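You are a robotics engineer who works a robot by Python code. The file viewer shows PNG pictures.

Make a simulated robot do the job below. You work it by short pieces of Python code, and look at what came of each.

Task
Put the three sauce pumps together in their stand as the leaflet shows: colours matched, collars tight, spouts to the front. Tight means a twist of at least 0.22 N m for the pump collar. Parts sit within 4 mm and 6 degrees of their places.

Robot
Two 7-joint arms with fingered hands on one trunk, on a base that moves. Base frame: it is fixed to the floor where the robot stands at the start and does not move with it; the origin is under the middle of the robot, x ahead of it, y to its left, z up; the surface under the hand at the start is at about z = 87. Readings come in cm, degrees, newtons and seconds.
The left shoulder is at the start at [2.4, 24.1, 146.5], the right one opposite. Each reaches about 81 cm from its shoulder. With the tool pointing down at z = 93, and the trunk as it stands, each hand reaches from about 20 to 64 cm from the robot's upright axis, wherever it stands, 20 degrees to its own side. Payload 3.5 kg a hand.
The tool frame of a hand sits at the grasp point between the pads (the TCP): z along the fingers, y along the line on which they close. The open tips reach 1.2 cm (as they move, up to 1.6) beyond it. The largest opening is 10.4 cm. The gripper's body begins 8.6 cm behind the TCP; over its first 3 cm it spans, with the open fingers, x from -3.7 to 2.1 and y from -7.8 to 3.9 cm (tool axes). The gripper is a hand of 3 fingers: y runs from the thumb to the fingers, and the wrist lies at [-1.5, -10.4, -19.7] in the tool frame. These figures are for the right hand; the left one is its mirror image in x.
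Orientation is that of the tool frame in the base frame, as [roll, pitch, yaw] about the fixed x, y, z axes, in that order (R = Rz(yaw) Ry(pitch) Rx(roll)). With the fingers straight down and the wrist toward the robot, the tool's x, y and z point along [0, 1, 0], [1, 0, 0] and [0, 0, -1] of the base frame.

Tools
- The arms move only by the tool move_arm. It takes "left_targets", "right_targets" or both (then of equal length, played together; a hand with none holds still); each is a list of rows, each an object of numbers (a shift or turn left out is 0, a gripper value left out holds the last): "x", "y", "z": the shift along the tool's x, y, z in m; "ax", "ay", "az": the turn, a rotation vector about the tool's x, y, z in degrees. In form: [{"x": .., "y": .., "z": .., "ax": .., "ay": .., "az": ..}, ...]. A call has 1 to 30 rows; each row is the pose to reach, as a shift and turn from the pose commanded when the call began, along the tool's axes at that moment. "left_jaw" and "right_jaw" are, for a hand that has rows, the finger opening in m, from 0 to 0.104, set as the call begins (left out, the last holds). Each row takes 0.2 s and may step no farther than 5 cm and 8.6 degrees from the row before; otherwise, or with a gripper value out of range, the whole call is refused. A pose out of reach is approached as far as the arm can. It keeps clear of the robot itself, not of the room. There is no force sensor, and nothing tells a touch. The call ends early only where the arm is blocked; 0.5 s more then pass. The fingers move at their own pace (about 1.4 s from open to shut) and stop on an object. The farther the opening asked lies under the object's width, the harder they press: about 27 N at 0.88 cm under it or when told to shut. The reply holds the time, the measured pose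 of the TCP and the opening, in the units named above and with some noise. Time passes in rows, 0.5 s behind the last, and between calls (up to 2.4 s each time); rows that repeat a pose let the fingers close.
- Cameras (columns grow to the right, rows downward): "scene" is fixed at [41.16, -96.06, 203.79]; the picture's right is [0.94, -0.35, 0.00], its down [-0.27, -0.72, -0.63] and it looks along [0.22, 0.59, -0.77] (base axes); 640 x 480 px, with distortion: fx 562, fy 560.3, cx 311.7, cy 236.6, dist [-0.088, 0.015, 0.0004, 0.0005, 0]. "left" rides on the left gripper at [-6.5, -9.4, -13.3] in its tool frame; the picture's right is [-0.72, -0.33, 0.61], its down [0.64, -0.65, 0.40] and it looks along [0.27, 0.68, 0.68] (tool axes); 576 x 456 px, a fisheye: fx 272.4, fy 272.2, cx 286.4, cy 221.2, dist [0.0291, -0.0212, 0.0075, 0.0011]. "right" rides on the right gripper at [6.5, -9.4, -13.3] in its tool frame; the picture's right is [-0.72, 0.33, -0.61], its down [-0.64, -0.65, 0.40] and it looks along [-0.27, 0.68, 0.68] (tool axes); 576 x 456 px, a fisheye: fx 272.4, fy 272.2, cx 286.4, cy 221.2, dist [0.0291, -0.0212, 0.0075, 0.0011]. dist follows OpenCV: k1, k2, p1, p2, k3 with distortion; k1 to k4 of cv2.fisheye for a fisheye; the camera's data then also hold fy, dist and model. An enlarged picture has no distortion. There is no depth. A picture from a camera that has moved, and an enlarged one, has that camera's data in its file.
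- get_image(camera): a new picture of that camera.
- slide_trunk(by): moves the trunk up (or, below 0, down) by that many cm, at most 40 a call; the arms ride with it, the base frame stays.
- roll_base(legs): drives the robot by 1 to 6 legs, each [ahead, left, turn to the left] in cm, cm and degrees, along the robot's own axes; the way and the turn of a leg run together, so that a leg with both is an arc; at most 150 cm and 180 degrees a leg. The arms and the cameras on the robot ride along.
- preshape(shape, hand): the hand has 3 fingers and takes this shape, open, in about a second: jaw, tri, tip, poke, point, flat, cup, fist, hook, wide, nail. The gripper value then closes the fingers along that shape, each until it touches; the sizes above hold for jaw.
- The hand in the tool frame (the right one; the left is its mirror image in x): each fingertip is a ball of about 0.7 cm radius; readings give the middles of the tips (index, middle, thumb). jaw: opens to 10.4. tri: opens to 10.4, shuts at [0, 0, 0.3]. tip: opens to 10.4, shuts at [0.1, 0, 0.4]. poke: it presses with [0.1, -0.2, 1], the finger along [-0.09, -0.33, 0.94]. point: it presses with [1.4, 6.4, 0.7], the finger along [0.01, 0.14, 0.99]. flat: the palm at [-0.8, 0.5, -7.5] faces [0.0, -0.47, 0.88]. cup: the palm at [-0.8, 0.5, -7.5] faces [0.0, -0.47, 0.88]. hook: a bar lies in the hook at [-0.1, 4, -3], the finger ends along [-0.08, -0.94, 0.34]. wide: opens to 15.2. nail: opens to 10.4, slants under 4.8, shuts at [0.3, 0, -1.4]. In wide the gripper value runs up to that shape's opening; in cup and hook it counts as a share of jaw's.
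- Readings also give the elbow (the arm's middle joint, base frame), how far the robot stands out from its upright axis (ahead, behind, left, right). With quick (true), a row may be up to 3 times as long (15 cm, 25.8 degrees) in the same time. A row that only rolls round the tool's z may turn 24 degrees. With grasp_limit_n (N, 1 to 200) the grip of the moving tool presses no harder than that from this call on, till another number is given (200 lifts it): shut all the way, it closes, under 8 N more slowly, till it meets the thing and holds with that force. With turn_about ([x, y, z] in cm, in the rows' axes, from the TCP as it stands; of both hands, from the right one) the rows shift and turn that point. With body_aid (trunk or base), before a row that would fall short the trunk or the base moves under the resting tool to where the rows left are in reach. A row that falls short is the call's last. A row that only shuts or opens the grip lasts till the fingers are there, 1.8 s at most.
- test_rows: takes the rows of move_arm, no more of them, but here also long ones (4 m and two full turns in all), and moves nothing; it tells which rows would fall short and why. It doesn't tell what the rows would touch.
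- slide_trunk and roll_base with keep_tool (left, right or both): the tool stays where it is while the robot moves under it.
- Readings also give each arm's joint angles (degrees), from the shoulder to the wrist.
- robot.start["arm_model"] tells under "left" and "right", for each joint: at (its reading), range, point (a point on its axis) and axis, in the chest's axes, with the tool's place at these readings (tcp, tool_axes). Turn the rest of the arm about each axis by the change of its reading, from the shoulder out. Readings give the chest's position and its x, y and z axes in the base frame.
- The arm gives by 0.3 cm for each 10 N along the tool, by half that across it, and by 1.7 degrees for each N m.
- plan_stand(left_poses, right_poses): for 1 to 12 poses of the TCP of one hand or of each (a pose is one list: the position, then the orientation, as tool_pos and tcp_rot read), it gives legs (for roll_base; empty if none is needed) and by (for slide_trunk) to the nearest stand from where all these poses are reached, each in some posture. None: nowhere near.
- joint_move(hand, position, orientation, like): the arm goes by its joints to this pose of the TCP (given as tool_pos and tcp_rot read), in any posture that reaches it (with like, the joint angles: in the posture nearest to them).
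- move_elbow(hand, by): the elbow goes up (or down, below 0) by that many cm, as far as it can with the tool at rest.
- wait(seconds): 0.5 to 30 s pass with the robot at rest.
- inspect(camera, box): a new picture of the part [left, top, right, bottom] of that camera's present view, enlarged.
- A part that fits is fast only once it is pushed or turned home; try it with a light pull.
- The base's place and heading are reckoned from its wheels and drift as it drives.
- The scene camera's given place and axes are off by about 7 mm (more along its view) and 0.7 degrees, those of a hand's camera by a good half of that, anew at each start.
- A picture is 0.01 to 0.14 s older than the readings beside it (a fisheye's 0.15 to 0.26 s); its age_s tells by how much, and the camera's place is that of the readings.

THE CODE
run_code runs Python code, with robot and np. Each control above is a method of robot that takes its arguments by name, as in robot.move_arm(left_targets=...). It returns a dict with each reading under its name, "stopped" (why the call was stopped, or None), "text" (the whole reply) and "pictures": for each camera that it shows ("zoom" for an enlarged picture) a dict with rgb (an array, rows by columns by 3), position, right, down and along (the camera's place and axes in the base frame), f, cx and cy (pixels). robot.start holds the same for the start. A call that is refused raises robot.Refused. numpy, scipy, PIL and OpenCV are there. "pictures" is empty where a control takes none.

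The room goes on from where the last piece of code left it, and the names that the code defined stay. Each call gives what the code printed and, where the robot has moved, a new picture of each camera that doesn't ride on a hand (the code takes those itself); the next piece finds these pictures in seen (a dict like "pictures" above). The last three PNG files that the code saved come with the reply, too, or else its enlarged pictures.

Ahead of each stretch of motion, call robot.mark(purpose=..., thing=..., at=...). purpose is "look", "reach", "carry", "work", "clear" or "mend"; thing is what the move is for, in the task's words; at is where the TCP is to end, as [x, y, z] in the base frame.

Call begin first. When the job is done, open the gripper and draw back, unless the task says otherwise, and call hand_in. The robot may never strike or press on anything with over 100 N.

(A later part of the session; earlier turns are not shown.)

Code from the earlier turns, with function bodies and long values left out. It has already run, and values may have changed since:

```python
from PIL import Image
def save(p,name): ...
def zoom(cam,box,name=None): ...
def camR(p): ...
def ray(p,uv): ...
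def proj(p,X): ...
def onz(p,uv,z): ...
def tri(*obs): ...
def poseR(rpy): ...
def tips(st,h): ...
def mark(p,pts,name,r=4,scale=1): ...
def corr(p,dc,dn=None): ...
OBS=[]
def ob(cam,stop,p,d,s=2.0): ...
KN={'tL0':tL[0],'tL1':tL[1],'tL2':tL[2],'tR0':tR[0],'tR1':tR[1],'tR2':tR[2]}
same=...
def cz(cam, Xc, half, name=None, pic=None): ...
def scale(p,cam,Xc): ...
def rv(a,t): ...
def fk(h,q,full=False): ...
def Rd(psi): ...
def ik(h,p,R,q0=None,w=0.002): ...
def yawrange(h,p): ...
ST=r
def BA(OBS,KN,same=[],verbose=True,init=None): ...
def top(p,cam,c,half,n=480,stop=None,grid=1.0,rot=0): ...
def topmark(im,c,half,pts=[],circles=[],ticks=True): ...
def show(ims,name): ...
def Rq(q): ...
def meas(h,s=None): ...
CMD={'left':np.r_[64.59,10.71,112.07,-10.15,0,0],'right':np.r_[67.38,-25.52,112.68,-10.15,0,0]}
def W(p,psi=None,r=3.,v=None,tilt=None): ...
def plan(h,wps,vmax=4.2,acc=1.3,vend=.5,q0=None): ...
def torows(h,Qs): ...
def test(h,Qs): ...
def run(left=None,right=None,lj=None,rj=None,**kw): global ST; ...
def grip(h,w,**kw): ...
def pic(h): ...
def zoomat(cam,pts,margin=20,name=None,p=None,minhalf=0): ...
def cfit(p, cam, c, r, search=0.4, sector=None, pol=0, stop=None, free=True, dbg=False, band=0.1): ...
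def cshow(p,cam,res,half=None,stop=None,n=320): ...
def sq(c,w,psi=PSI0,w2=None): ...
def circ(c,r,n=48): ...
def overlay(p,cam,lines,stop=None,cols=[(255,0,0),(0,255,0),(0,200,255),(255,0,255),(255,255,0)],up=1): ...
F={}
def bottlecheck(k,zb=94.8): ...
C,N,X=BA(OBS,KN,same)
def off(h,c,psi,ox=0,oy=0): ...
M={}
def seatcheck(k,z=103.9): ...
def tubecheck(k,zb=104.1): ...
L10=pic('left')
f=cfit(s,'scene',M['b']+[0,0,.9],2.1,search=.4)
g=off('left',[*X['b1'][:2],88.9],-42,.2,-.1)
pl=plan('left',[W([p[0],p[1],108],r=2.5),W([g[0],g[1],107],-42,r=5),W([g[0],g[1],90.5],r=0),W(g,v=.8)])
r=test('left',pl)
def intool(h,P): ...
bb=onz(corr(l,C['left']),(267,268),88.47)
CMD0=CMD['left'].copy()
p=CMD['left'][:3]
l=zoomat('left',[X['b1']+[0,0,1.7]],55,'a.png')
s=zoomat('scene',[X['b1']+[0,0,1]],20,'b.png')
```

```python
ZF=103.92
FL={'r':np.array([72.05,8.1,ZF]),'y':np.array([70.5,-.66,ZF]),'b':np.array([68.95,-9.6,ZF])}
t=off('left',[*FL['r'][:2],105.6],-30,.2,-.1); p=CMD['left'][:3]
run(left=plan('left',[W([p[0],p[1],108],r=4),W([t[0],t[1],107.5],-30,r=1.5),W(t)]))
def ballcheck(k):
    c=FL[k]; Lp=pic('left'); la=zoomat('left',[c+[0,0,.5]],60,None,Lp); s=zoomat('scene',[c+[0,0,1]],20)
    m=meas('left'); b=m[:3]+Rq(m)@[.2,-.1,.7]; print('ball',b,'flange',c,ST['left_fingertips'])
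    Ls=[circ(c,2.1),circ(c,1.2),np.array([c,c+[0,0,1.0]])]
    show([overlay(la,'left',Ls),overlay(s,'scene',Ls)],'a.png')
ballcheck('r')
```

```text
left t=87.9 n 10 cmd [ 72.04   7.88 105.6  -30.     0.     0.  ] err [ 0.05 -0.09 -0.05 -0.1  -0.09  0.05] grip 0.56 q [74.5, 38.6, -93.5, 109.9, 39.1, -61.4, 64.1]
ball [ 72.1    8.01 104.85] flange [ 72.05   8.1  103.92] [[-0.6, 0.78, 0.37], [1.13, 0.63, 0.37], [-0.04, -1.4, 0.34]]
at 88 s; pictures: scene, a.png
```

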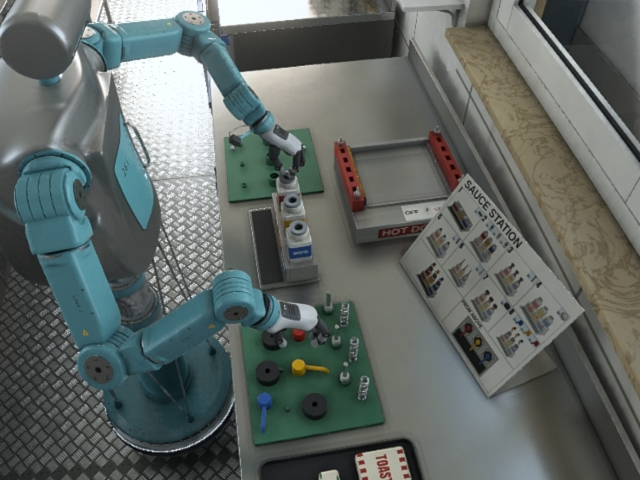

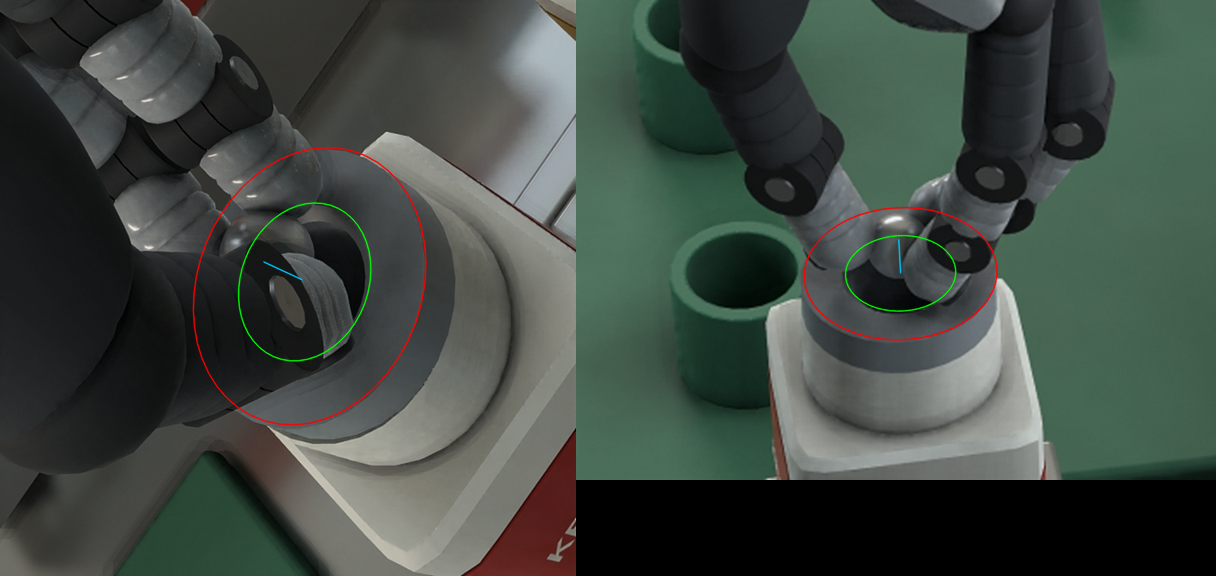

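```python
grip('left',3.2); ballcheck('r')
```

```text
left t=89.2 n 1 cmd [ 72.04   7.88 105.6  -30.     0.     0.  ] err [ 0.05 -0.12 -0.03 -0.1  -0.09  0.05] grip 3.2 q [74.5, 38.6, -93.4, 109.9, 39.2, -61.4, 64.1]
ball [ 72.1    7.98 104.87] flange [ 72.05   8.1  103.92] [[-0.59, 2.32, 0.47], [1.07, 2.34, 0.41], [0.03, -2.52, 0.23]]
at 89 s; pictures: scene, a.png
```

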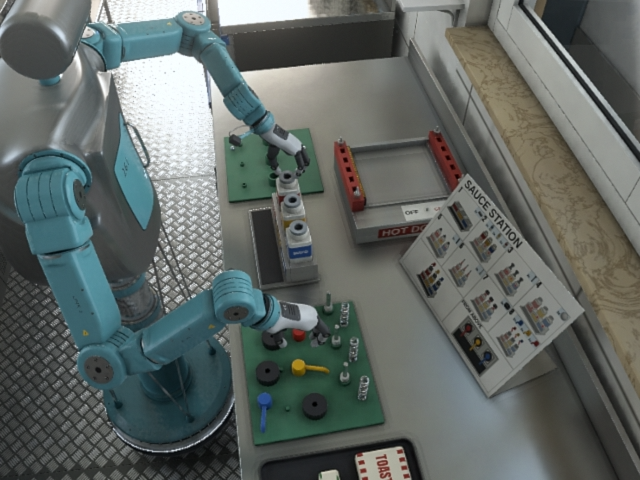

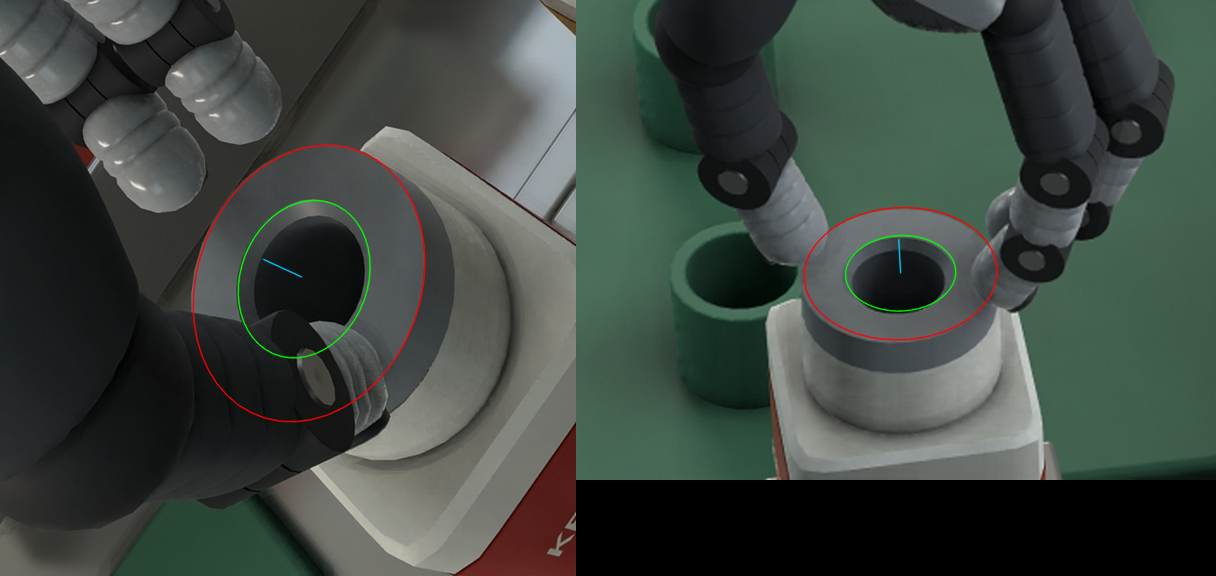

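```python
def ballreach(b,psi,via=None):
    g=off('left',[*X[b][:2],89.0],psi,.2,-.1); p=CMD['left'][:3]
    pl=plan('left',[W([p[0],p[1],107.3],r=1)]+(via or [])+[W([g[0],g[1],96],psi,r=4),W([g[0],g[1],90.5],r=0),W(g,v=.8)]); r=test('left',pl)
    robot.mark(purpose='reach',thing='valve ball',at=g.tolist())
    if 'every row' in r['text']:
        run(left=pl); l=zoomat('left',[X[b]],55); s=zoomat('scene',[X[b]+[0,0,1]],20)
        show([overlay(l,'left',[circ(X[b],.7)]),overlay(s,'scene',[circ(X[b],.7)])],'a.png'); return l
l=ballreach('b2',-20,[W([77,18,107],-27,r=5)])
```

```text
14 every row is in reach
left fingertips at the last pose, as now bent (base frame): [[87.7, 32.6, 88.6], [88.3, 34.2, 88.6], [83.4, 34.8, 88.7]]
left t=92.4 n 14 cmd [ 85.76  33.96  89.   -20.     0.     0.  ] err [ 0.05 -0.15  0.19  0.2  -0.06  0.13] grip 3.23 q [59.7, 43.1, -94.4, 51.1, 87.8, -18.0, 0.0]
at 92 s; pictures: scene, a.png
```

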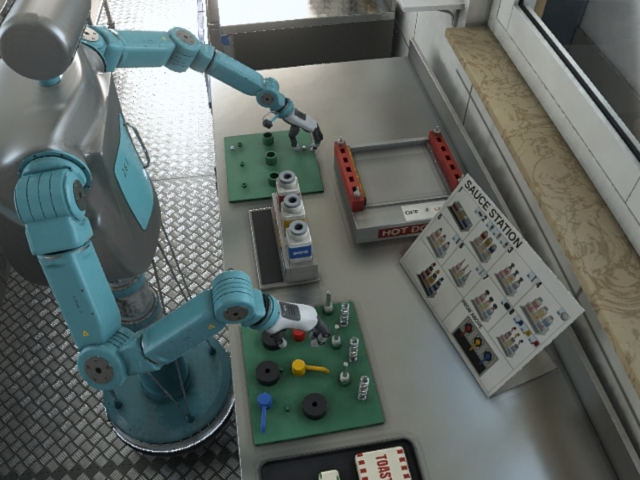

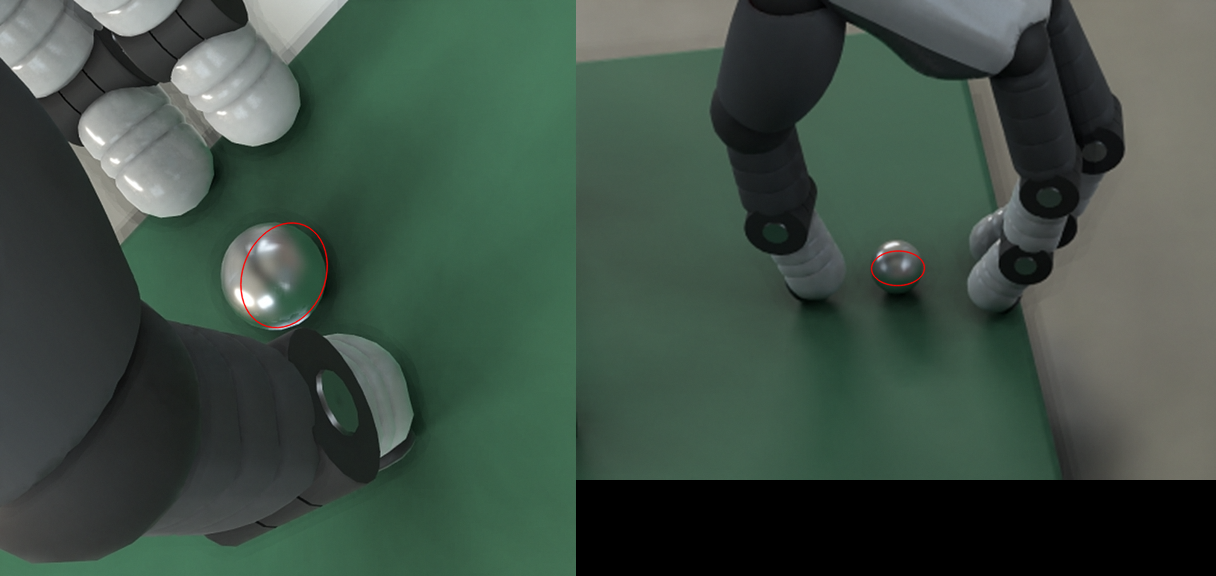

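```python
bb=onz(corr(l,C['left']),(274,276),88.47); print(bb,intool('left',bb))
grip('left',0,grasp_limit_n=8); ft=np.array(ST['left_fingertips']); print(ft)
def ballcarry(k,psi,via):
    t=off('left',[*FL[k][:2],105.6],psi,.2,-.1); p=CMD['left'][:3]
    robot.mark(purpose='carry',thing='valve ball',at=t.tolist())
    pl=plan('left',[W([p[0],p[1],90.2],v=.8,r=0),W([p[0],p[1],98],r=4)]+via+[W([t[0],t[1],107.8],psi,r=1.5),W(t)]); r=test('left',pl)
    if 'every row' in r['text']: run(left=pl); ballcheck(k)
if 1.8<ft[:2,1].mean()-ft[2,1]<2.5: ballcarry('y',-25,[W([79,17,108],r=6)])
```

```text
[85.83 34.28 88.47] [ 0.45 -0.14  0.72]
left t=93.1 n 1 cmd [ 85.76  33.96  89.   -20.     0.     0.  ] err [ 0.01 -0.13  0.23  0.2  -0.03  0.22] grip 1.96 q [59.8, 43.1, -94.5, 51.2, 87.7, -18.2, 0.1]
[[-0.63  1.63  0.37]
 [ 1.06  1.53  0.41]
 [-0.02 -2.11  0.46]]
at 93 s; pictures: scene
```

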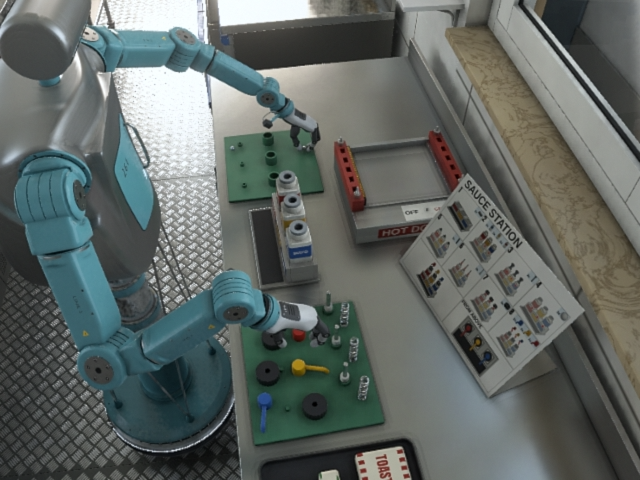

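```python
l=zoomat('left',[X['b2']],55); s=zoomat('scene',[X['b2']+[0,0,1]],20)
show([overlay(l,'left',[circ(X['b2'],.7)]),overlay(s,'scene',[circ(X['b2'],.7)])],'a.png'); print(ST['text'])
```

```text
time: 93.1
left_tool_pos: [85.77, 33.83, 89.23]
left_tcp_rot: [-179.8, 0.1, 70.2]
left_grip_width: 1.96
left_shape: jaw
left_fingertips: [[-0.63, 1.63, 0.37], [1.06, 1.53, 0.41], [-0.02, -2.11, 0.46]]
left_joint angles: [59.8, 43.1, -94.5, 51.2, 87.7, -18.2, 0.1]
left_elbow: [54.1, 44.25, 125.18]
right_tool_pos: [57.74, -41.02, 107.84]
right_tcp_rot: [180.0, -0.1, 79.8]
right_grip_width: 4.51
right_shape: jaw
right_fingertips: [[0.58, 3.03, 0.37], [-1.17, 3.03, 0.36], [-0.01, -2.99, 0.25]]
right_joint angles: [5.1, 33.0, 16.9, 117.7, 36.6, -88.3, 2.1]
right_elbow: [23.78, -35.78, 113.35]
left joints allow a turn about the tool's z of: [0.0, 0.0]
trunk travel left (down, up): [-47.4, 28.0]
robot x, y, heading: [23.76, 5.94, -10.1]
stands out: [61.8, 24.0, 48.8, 48.5]
chest position: [24.73, 5.96, 137.95]
chest axes: [[0.9839, -0.1763, -0.0299], [0.1764, 0.9843, 0.0003], [0.0293, -0.0055, 0.9996]]
at 93 s; pictures: a.png
```

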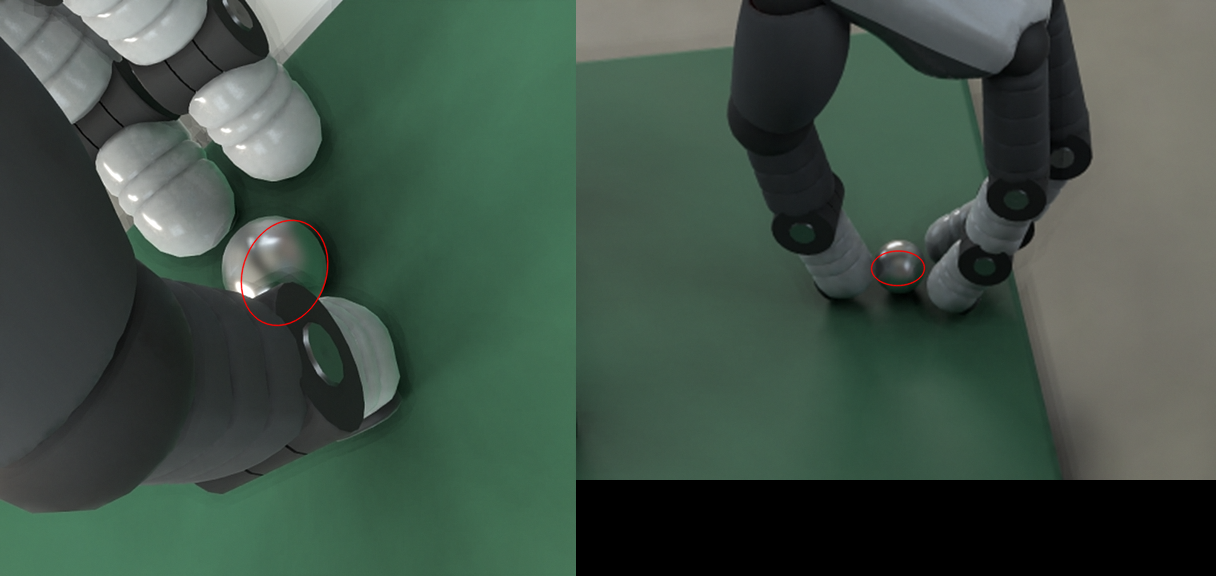

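```python
q=CMD['left'].copy(); q[:3]+=Rq(q)@[.15,0,-.12]
run(left=np.array([q]*3),lj=0); ft=np.array(ST['left_fingertips']); print(ft)
l=zoomat('left',[X['b2']],55); s=zoomat('scene',[X['b2']+[0,0,1]],20)
show([l['rgb'],s['rgb']],'a.png')
```

```text
left t=94.3 n 3 cmd [ 85.81  34.1   89.12 -20.     0.     0.  ] err [ 0.25 -0.02  0.02  0.2  -0.09  0.03] grip 0.59 q [59.5, 43.0, -93.8, 50.6, 88.8, -18.1, -1.6]
[[-0.59  0.68  0.39]
 [ 1.09  0.82  0.39]
 [-0.07 -1.29  0.31]]
at 94 s; pictures: scene, a.png
```

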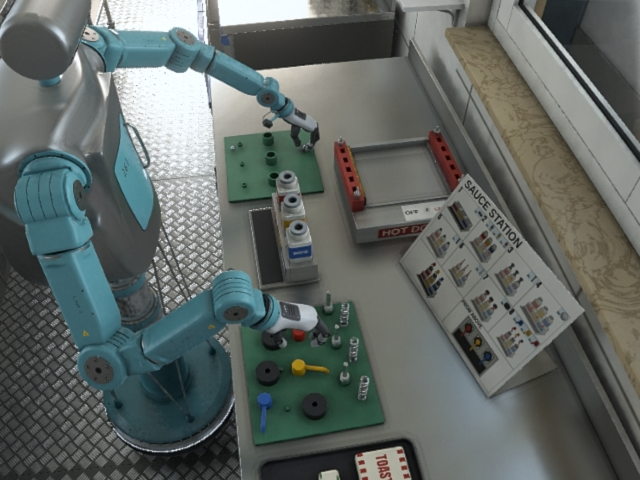

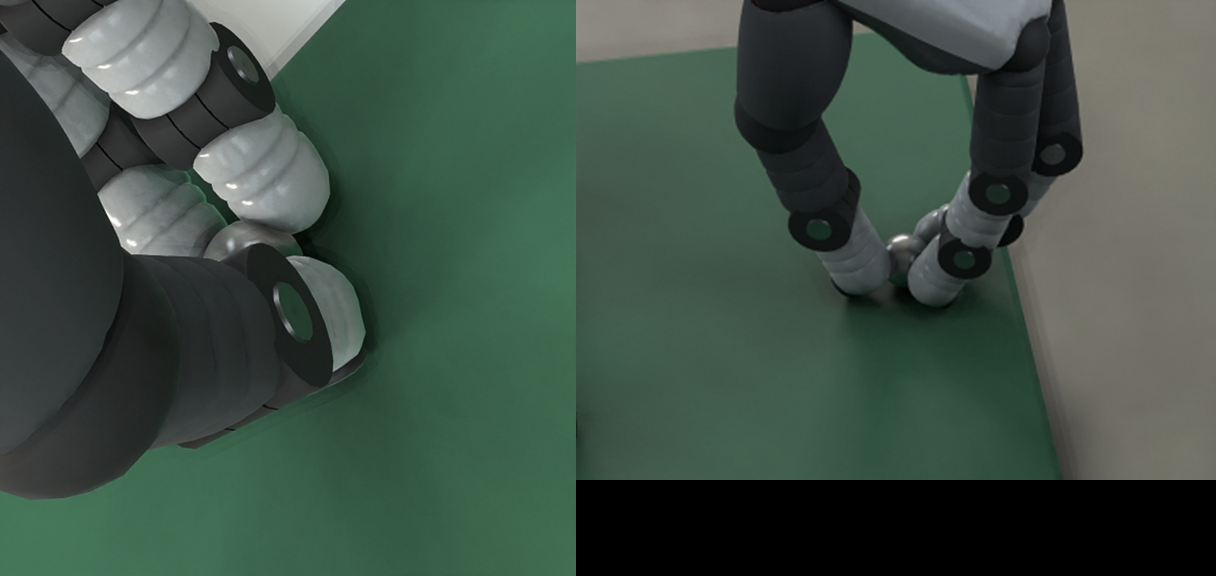

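```python
ballcarry('y',-25,[W([79,17,108],r=6)])
```

```text
16 every row is in reach
left fingertips at the last pose, as now bent (base frame): [[70.9, -1.7, 105.2], [71.8, -0.2, 105.2], [69.4, -0.4, 105.3]]
left t=97.9 n 16 cmd [ 70.51  -0.88 105.6  -25.     0.     0.  ] err [ 0.06  0.01 -0.08  0.    0.    0.  ] grip 0.45 q [75.7, 21.3, -95.4, 101.5, 36.8, -70.2, 76.2]
ball [ 70.56  -0.65 104.82] flange [ 70.5   -0.66 103.92] [[-0.56, 0.47, 0.29], [1.09, 0.82, 0.39], [-0.04, -1.23, 0.29]]
at 98 s; pictures: scene, a.png
```

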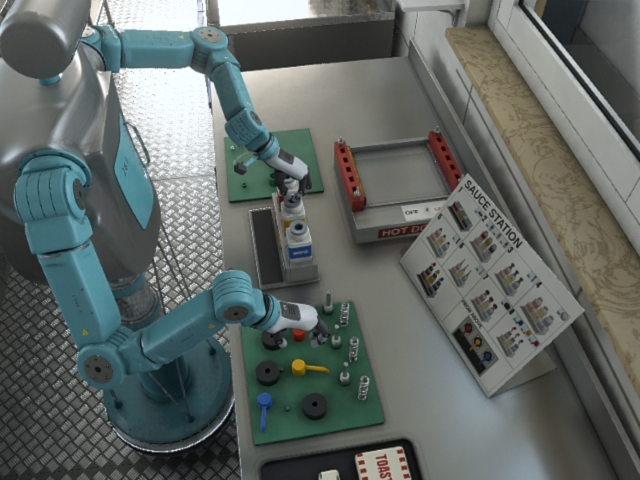

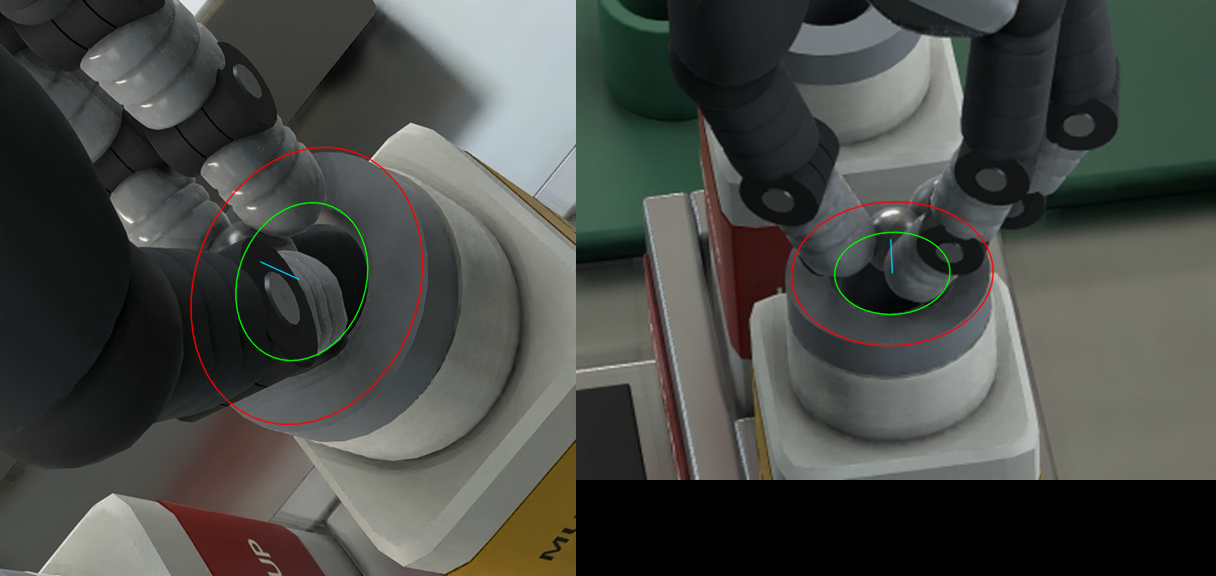

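```python
q=CMD['left'].copy(); q[:3]+=[-.07,-.2,0]
run(left=np.array([q])); grip('left',3.2); ballcheck('y')
import shutil; shutil.copy('a.png','b.png')
def ballreach(b,psi,via=None):
    g=off('left',[*X[b][:2],89.13],psi,.08,-.1); p=CMD['left'][:3]
    pl=plan('left',[W([p[0],p[1],107.3],r=1)]+(via or [])+[W([g[0],g[1],96],psi,r=4),W([g[0],g[1],90.5],r=0),W(g,v=.8)]); r=test('left',pl)
    robot.mark(purpose='reach',thing='valve ball',at=g.tolist())
    if 'every row' in r['text']:
        run(left=pl); l=zoomat('left',[X[b]],55); s=zoomat('scene',[X[b]+[0,0,1]],20)
        show([overlay(l,'left',[circ(X[b],.7)]),overlay(s,'scene',[circ(X[b],.7)])],'a.png'); return l
l=ballreach('b3',-48,[W([68,20,107.3],-35,r=6)])
```

```text
left t=98.4 n 1 cmd [ 70.44  -1.08 105.6  -25.     0.     0.  ] err [ 0.1  -0.04 -0.02 -0.1  -0.18  0.08] grip 0.45 q [75.7, 21.0, -95.3, 101.5, 36.9, -70.4, 76.2]
left t=99.8 n 1 cmd [ 70.44  -1.08 105.6  -25.     0.     0.  ] err [ 0.12 -0.03  0.   -0.1  -0.18  0.08] grip 3.33 q [75.7, 21.0, -95.3, 101.5, 36.9, -70.4, 76.2]
ball [ 70.55  -0.89 104.9 ] flange [ 70.5   -0.66 103.92] [[-0.59, 2.28, 0.38], [1.18, 2.43, 0.42], [0.01, -2.41, 0.29]]
17 every row is in reach
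left fingertips at the last pose, as now bent (base frame): [[65.8, 40.0, 88.7], [67.2, 41.1, 88.7], [63.1, 43.9, 88.8]]
left t=103.5 n 17 cmd [ 64.64  42.11  89.13 -48.     0.     0.  ] err [-0.01  0.15 -0.01  0.4  -0.2   0.22] grip 3.38 q [45.9, 77.4, -96.3, 88.6, 150.3, -12.5, -88.4]
at 103 s; pictures: scene, b.png, a.png
```

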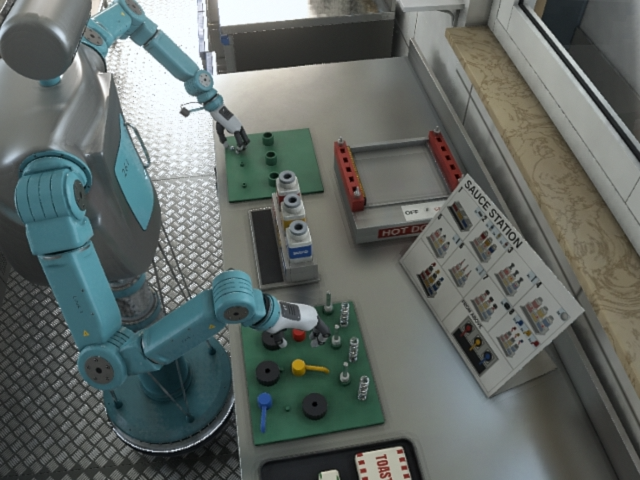

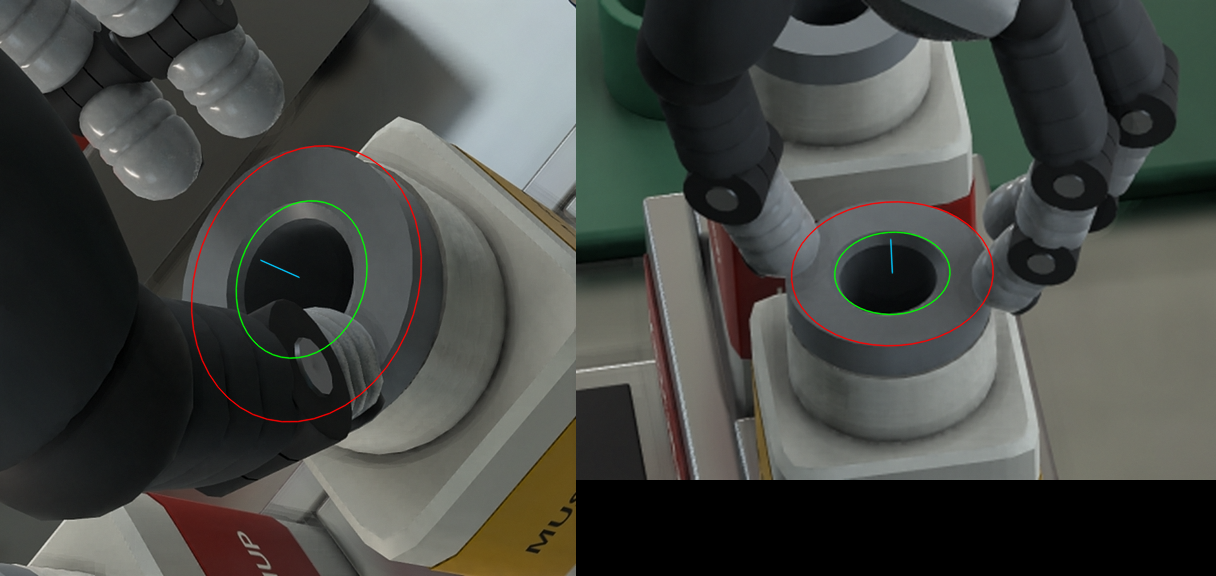

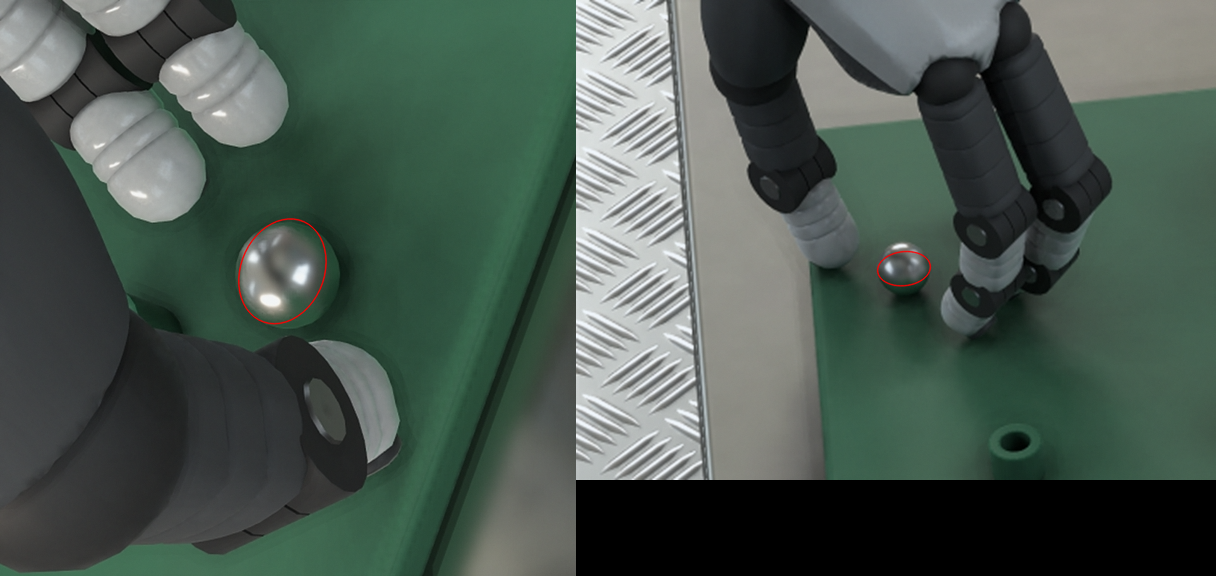

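```python
bb=onz(corr(l,C['left']),(287,275),88.47); print(bb,intool('left',bb))
q=CMD['left'].copy(); q[:3]+=Rq(q)@[-.1,-.05,0]
run(left=np.array([q]*5),lj=0,grasp_limit_n=8); ft=np.array(ST['left_fingertips']); print(ft)
l=zoomat('left',[X['b3']],55); s=zoomat('scene',[X['b3']+[0,0,1]],20)
show([l['rgb'],s['rgb']],'a.png')
```

```text
[64.52 42.3  88.47] [-0.05 -0.1   0.65]
left t=104.9 n 5 cmd [ 64.54  42.08  89.13 -48.     0.     0.  ] err [ 0.04  0.19  0.03  0.4  -0.06  0.22] grip 0.69 q [42.0, 77.4, -91.7, 88.5, 145.5, -12.9, -84.4]
[[-0.71  1.03  0.43]
 [ 1.09  0.74  0.53]
 [ 0.01 -1.36  0.29]]
at 105 s; pictures: scene, a.png
```

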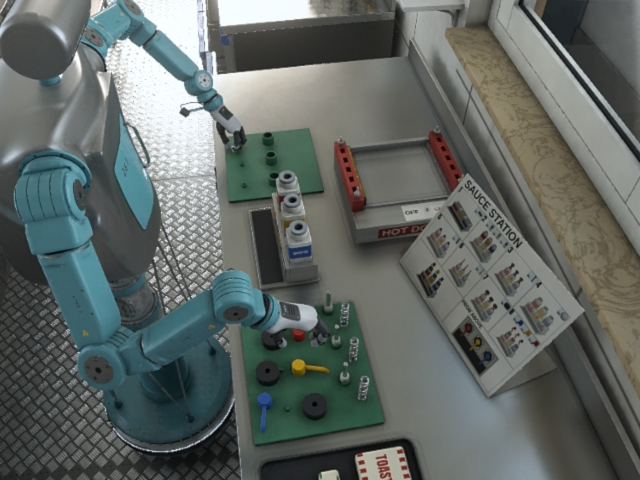

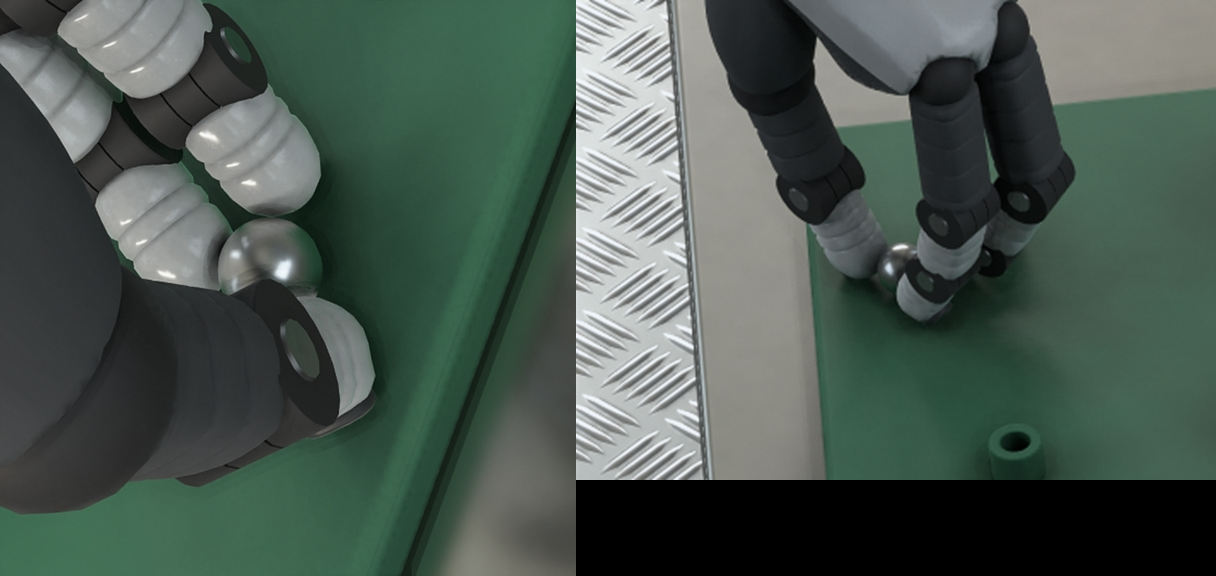

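```python
FL['b']=np.array([68.85,-9.65,ZF])
ballcarry('b',-25,[W([65,20,108],-30,r=7)])
```

```text
19 every row is in reach
left fingertips at the last pose, as now bent (base frame): [[69.6, -10.9, 105.2], [70.0, -9.2, 105.2], [67.7, -9.3, 105.3]]
left t=109.1 n 19 cmd [ 68.86  -9.87 105.6  -25.     0.     0.  ] err [ 0.03 -0.01  0.08 -0.   -0.01  0.22] grip 0.53 q [70.2, 4.4, -88.4, 87.2, 33.7, -75.9, 72.6]
ball [ 68.88  -9.66 104.98] flange [ 68.85  -9.65 103.92] [[-0.69, 0.93, 0.43], [1.08, 0.62, 0.33], [0.14, -1.15, 0.32]]
at 109 s; pictures: scene, a.png
```

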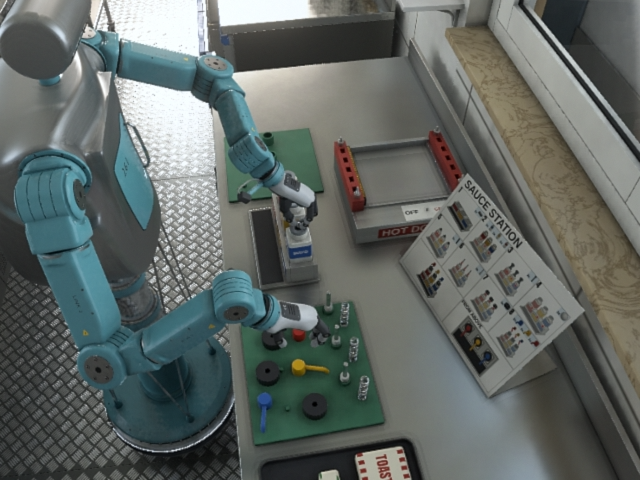

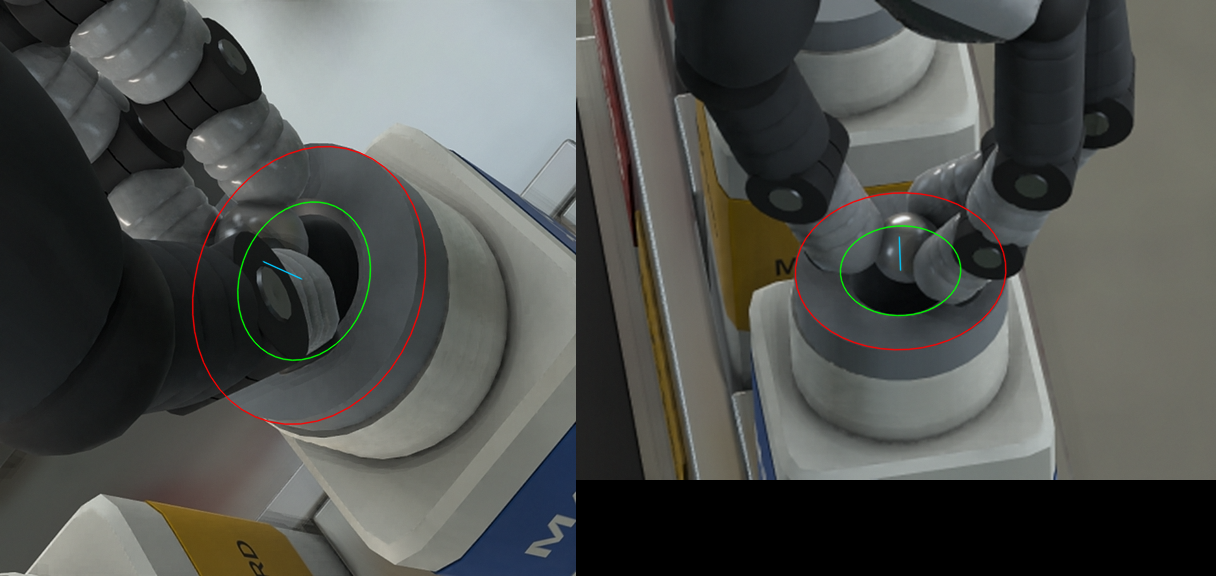

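```python
grip('left',3.2); ballcheck('b')
R2=pic('right'); save(R2,'right.png')
r2a=zoomat('right',[X['p1'],X['s1'],X['p1']-[0,0,8],X['s1']-[0,0,8]],25,'b.png',R2)
print(proj(corr(r2a,C['right']),np.array([X['p1'],X['s1']])))
p=CMD['left'][:3]
pl=plan('left',[W([p[0],p[1],108.5],r=1.5),W([73,27,108.5],-75)]); r=test('left',pl)
```

```text
left t=110.5 n 1 cmd [ 68.86  -9.87 105.6  -25.     0.     0.  ] err [ 0.05  0.02  0.07 -0.   -0.05  0.13] grip 3.07 q [70.1, 4.6, -88.4, 87.3, 33.6, -75.9, 72.7]
ball [ 68.9   -9.63 104.97] flange [ 68.85  -9.65 103.92] [[-0.6, 2.21, 0.39], [1.1, 2.31, 0.37], [0.08, -2.32, 0.2]]
[[240.35 215.71]
 [455.33 275.75]]
12 every row is in reach
left fingertips at the last pose, as now bent (base frame): [[73.0, 24.7, 108.1], [74.7, 25.1, 108.1], [72.5, 29.3, 108.2]]
at 111 s; pictures: scene, a.png, right.png, b.png
```

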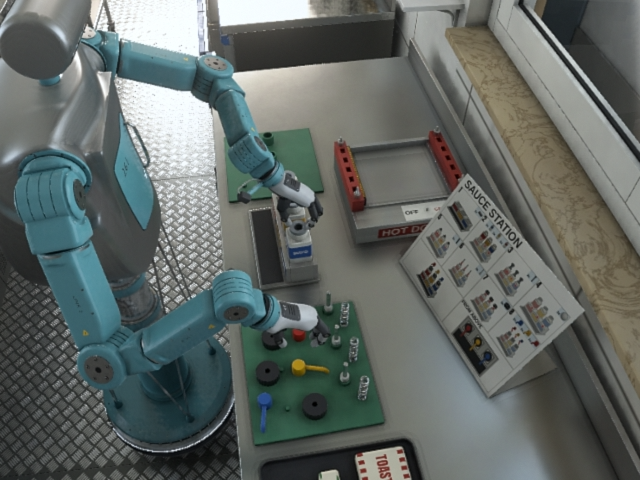

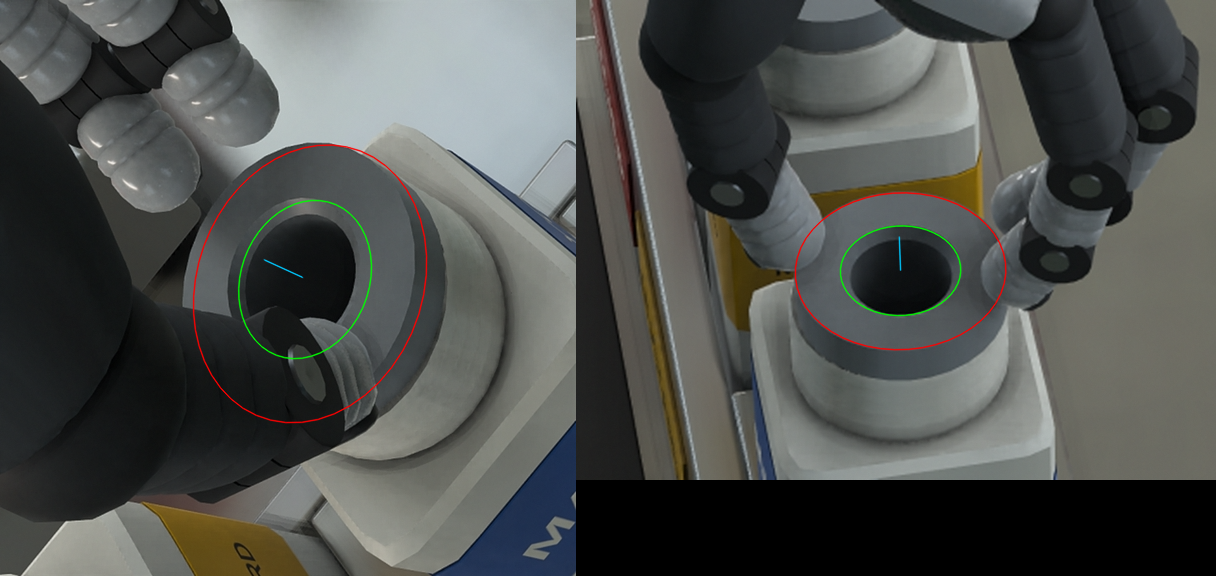

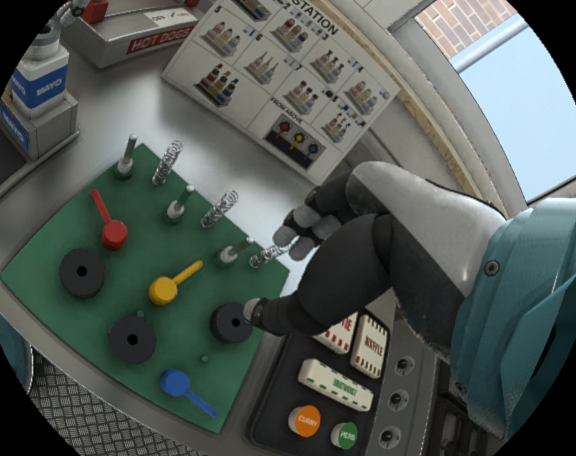

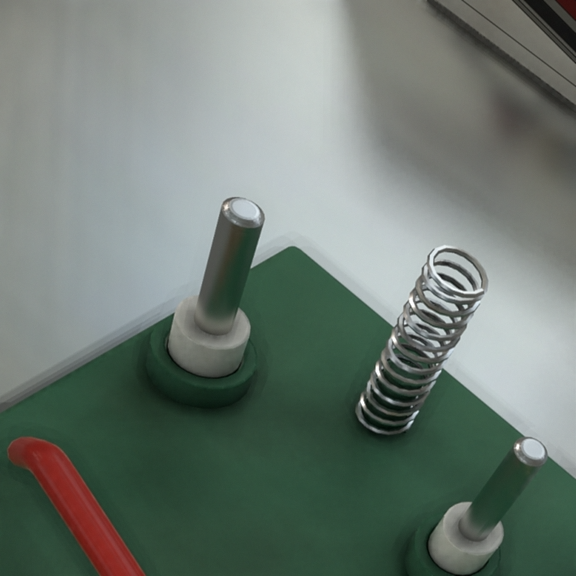

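```python
zl=zoom('right',[165,0,400,180],None); 
za=zoom('right',[190,10,300,115]); zb=zoom('right',[260,60,380,175]); show([za['rgb'],zb['rgb']],'a.png')
ob('right','R2',r2a,dict(p1=(243,209),s1=(457,272),p2=(533,449)),2)
ims=[]
for k,r_ in [('cA',.6),('cB',.6),('cC',.6),('hr',1.38),('hy',1.38),('hb',1.38)]:
    z=zoomat('right',[X[k]],36,None,R2); f=cfit(z,'right',X[k],r_,search=.45,pol=(1 if k[0]=='c' else 0)); print(k,f); ims.append(cshow(z,'right',f,3,n=300)); F[k+'2']=(z,f)
Image.fromarray(np.vstack([np.hstack(ims[:3]),np.hstack(ims[3:])])).save('b.png')
r2b=zoomat('right',[X['p3'],X['s2'],X['s3'],X['p3']-[0,0,8]],20,'c.png',R2); print(proj(corr(r2b,C['right']),np.array([X['p3'],X['s2'],X['s3']])))
```

```text
cA (array([ 55.88, -27.95,  90.27]), np.float64(0.6082995867373766), 0.0050773460098484935, array([342.58, 256.88]))
cB (array([ 51.98, -36.18,  90.27]), np.float64(0.6054418219800658), 0.0047164081993016915, array([338.66, 238.57]))
cC (array([ 59.1 , -47.25,  90.27]), np.float64(0.6147830264077929), 0.00029473317742984007, array([307.2, 260.6]))
hr (array([ 62.11, -28.9 ,  90.22]), np.float64(1.346102541871918), 0.01179338688911935, array([326.01, 262.81]))
hy (array([ 59.07, -37.39,  90.21]), np.float64(1.359371105123118), 0.016196364583934364, array([332.16, 247.78]))
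hb (array([ 49.45, -42.52,  90.21]), np.float64(1.3973212672569957), 0.010586722731676379, array([336.56, 231.79]))
[[273.19 349.67]
 [174.16 115.96]
 [469.66 371.88]]
at 111 s; pictures: a.png, b.png, c.png
```

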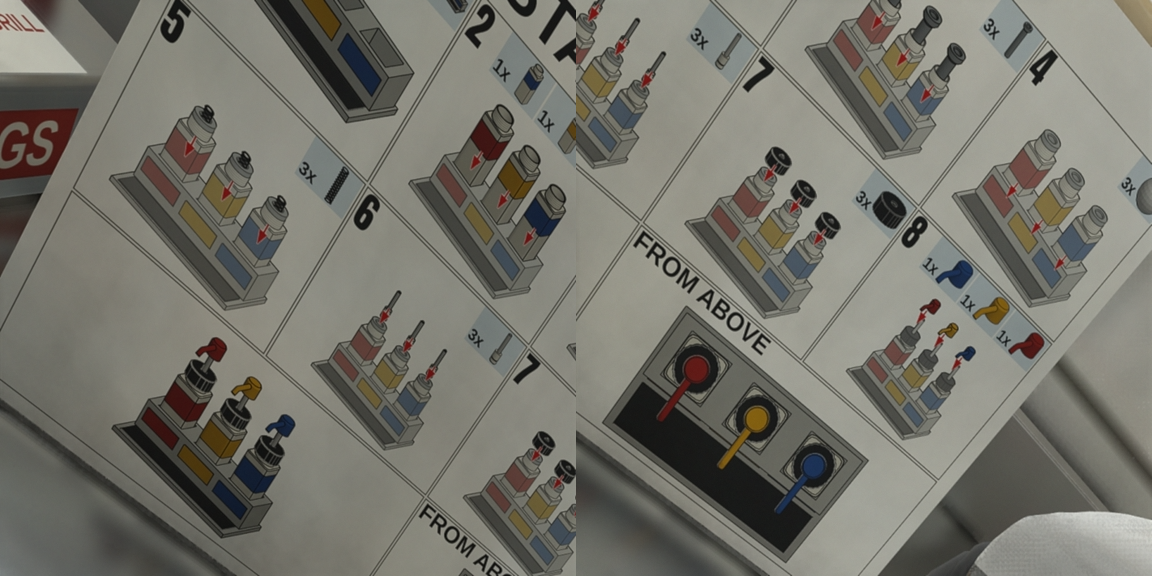

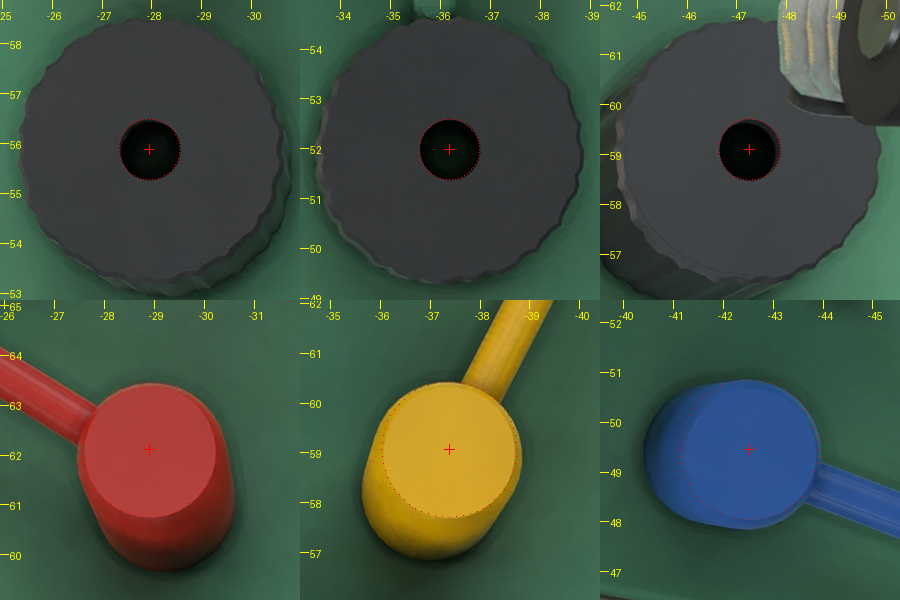

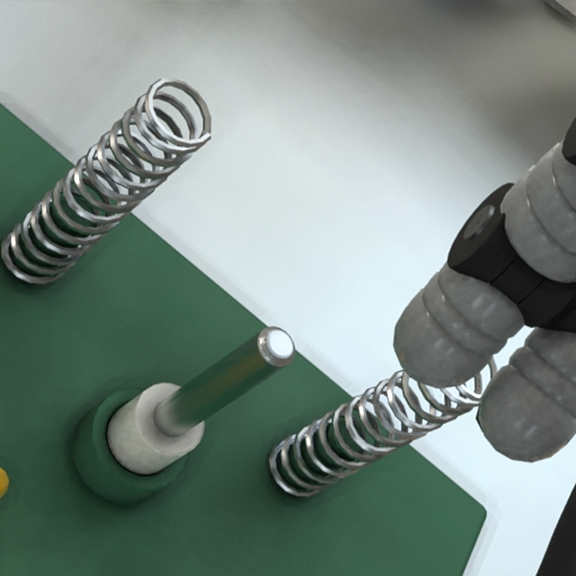

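```python
ob('right','R2',r2b,dict(p3=(280,345),s2=(179,113)),2)
for k in ['cA','cB','cC','hr','hy','hb']: z,f=F[k+'2']; ob('right','R2',z,{k:f[3]},2)
C,N,X=BA(OBS,KN,same); print(N)
for k in ['cA','cB','cC','hr','hy','hb','p1','p2','p3','s1','s2','s3','ma','mb','Fb']: print(k,X[k])
CMD['right']+=np.array([-.15,0,-.1,0,0,0])
def springgrasp(k,psi): return off('right',[*X[k][:2],X[k][2]-.55],psi,-.15,-.1)
g=springgrasp('s1',-5)
pr=plan('right',[W([g[0],g[1],102.5],-5,r=3),W([g[0],g[1],98.3])]); test('right',pr)
```

```text
cost 39.67140167374436 413
{'scene': array([ 0.14, -1.07,  1.1 ,  1.38, -0.6 , -0.06]), 'left': array([-0.01,  0.38,  0.1 ,  0.15,  0.2 , -0.15]), 'right': array([ 0.21,  0.07, -0.69,  0.2 ,  0.02, -0.2 ])} [0.34 0.02 0.16]
  big right R0 tR2 [  8.61 -29.08]
  big left L1 bk [-0.29 -6.29]
{'L0': array([-0.01,  0.02, -0.04,  0.03,  0.1 ,  0.03]), 'L1': array([-0.  , -0.02, -0.02, -0.05,  0.  , -0.1 ]), 'L10': array([-0.03, -0.04, -0.04, -0.03,  0.04, -0.01]), 'L2': array([-0.  ,  0.  ,  0.07, -0.04, -0.07, -0.03]), 'L6': array([ 0.05,  0.02,  0.04,  0.04, -0.08,  0.02]), 'L7': array([-0.03, -0.  , -0.  , -0.03, -0.01,  0.08]), 'R0': array([-0.01, -0.03,  0.05, -0.02, -0.01, -0.03]), 'R1': array([ 0.03,  0.02,  0.  ,  0.01, -0.05,  0.04]), 'R2': array([-0.02,  0.01, -0.04,  0.  ,  0.05,  0.  ])}
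cA [ 55.84 -27.93  90.32]
cB [ 51.96 -36.15  90.32]
cC [ 59.06 -47.18  90.32]
hr [ 61.93 -28.92  90.42]
hy [ 58.93 -37.3   90.41]
hb [ 49.43 -42.4   90.41]
p1 [ 70.89 -24.6   95.83]
p2 [ 69.25 -33.96  95.83]
p3 [ 67.56 -43.32  95.83]
s1 [ 73.04 -29.54  96.26]
s2 [ 71.37 -38.89  96.26]
s3 [ 69.71 -48.22  96.28]
ma [ 50.19 -19.08  87.79]
mb [ 77.63 -23.98  87.76]
Fb [ 68.9   -9.68 104.02]
8 every row is in reach
right fingertips at the last pose, as now bent (base frame): [[76.4, -29.0, 97.8], [76.3, -30.7, 97.8], [70.4, -29.1, 97.9]]
at 111 s; pictures: scene
```

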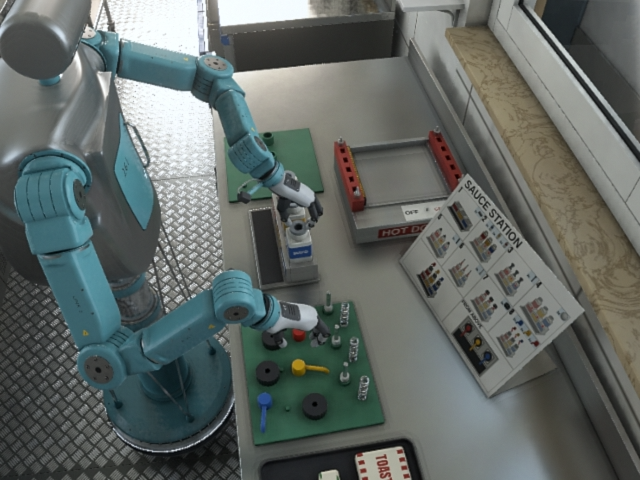

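```python
robot.mark(purpose='reach',thing='spring',at=g.tolist())
run(left=pl,right=pr,rj=3.8)
LW=pic('left'); save(LW,'left.png')
R3=pic('right'); r3a=zoomat('right',[X['s1'],X['s1']-[0,0,8.4]],40,None,R3)
Ls=[circ(X['s1'],.9),circ(X['s1']-[0,0,8.45],.9)]
s=zoomat('scene',[X['s1'],X['s1']-[0,0,8.4]],20)
show([overlay(r3a,'right',Ls),overlay(s,'scene',Ls)],'a.png')
```

```text
left t=113.3 n 12 cmd [ 73.   27.  108.5 -75.    0.    0. ] err [ 0.06  0.13  0.07  0.2  -0.12  0.07] grip 3.08 q [73.0, 67.4, -84.3, 97.5, 107.4, -50.5, -45.6]
right t=113.3 n 12 cmd [ 73.15 -29.4   98.3   -5.     0.     0.  ] err [ 0.24  0.09  0.07 -0.1  -0.2   0.02] grip 3.82 q [25.7, 16.7, -11.0, 86.0, 17.3, -69.8, 4.8]
at 113 s; pictures: scene, left.png, a.png
```

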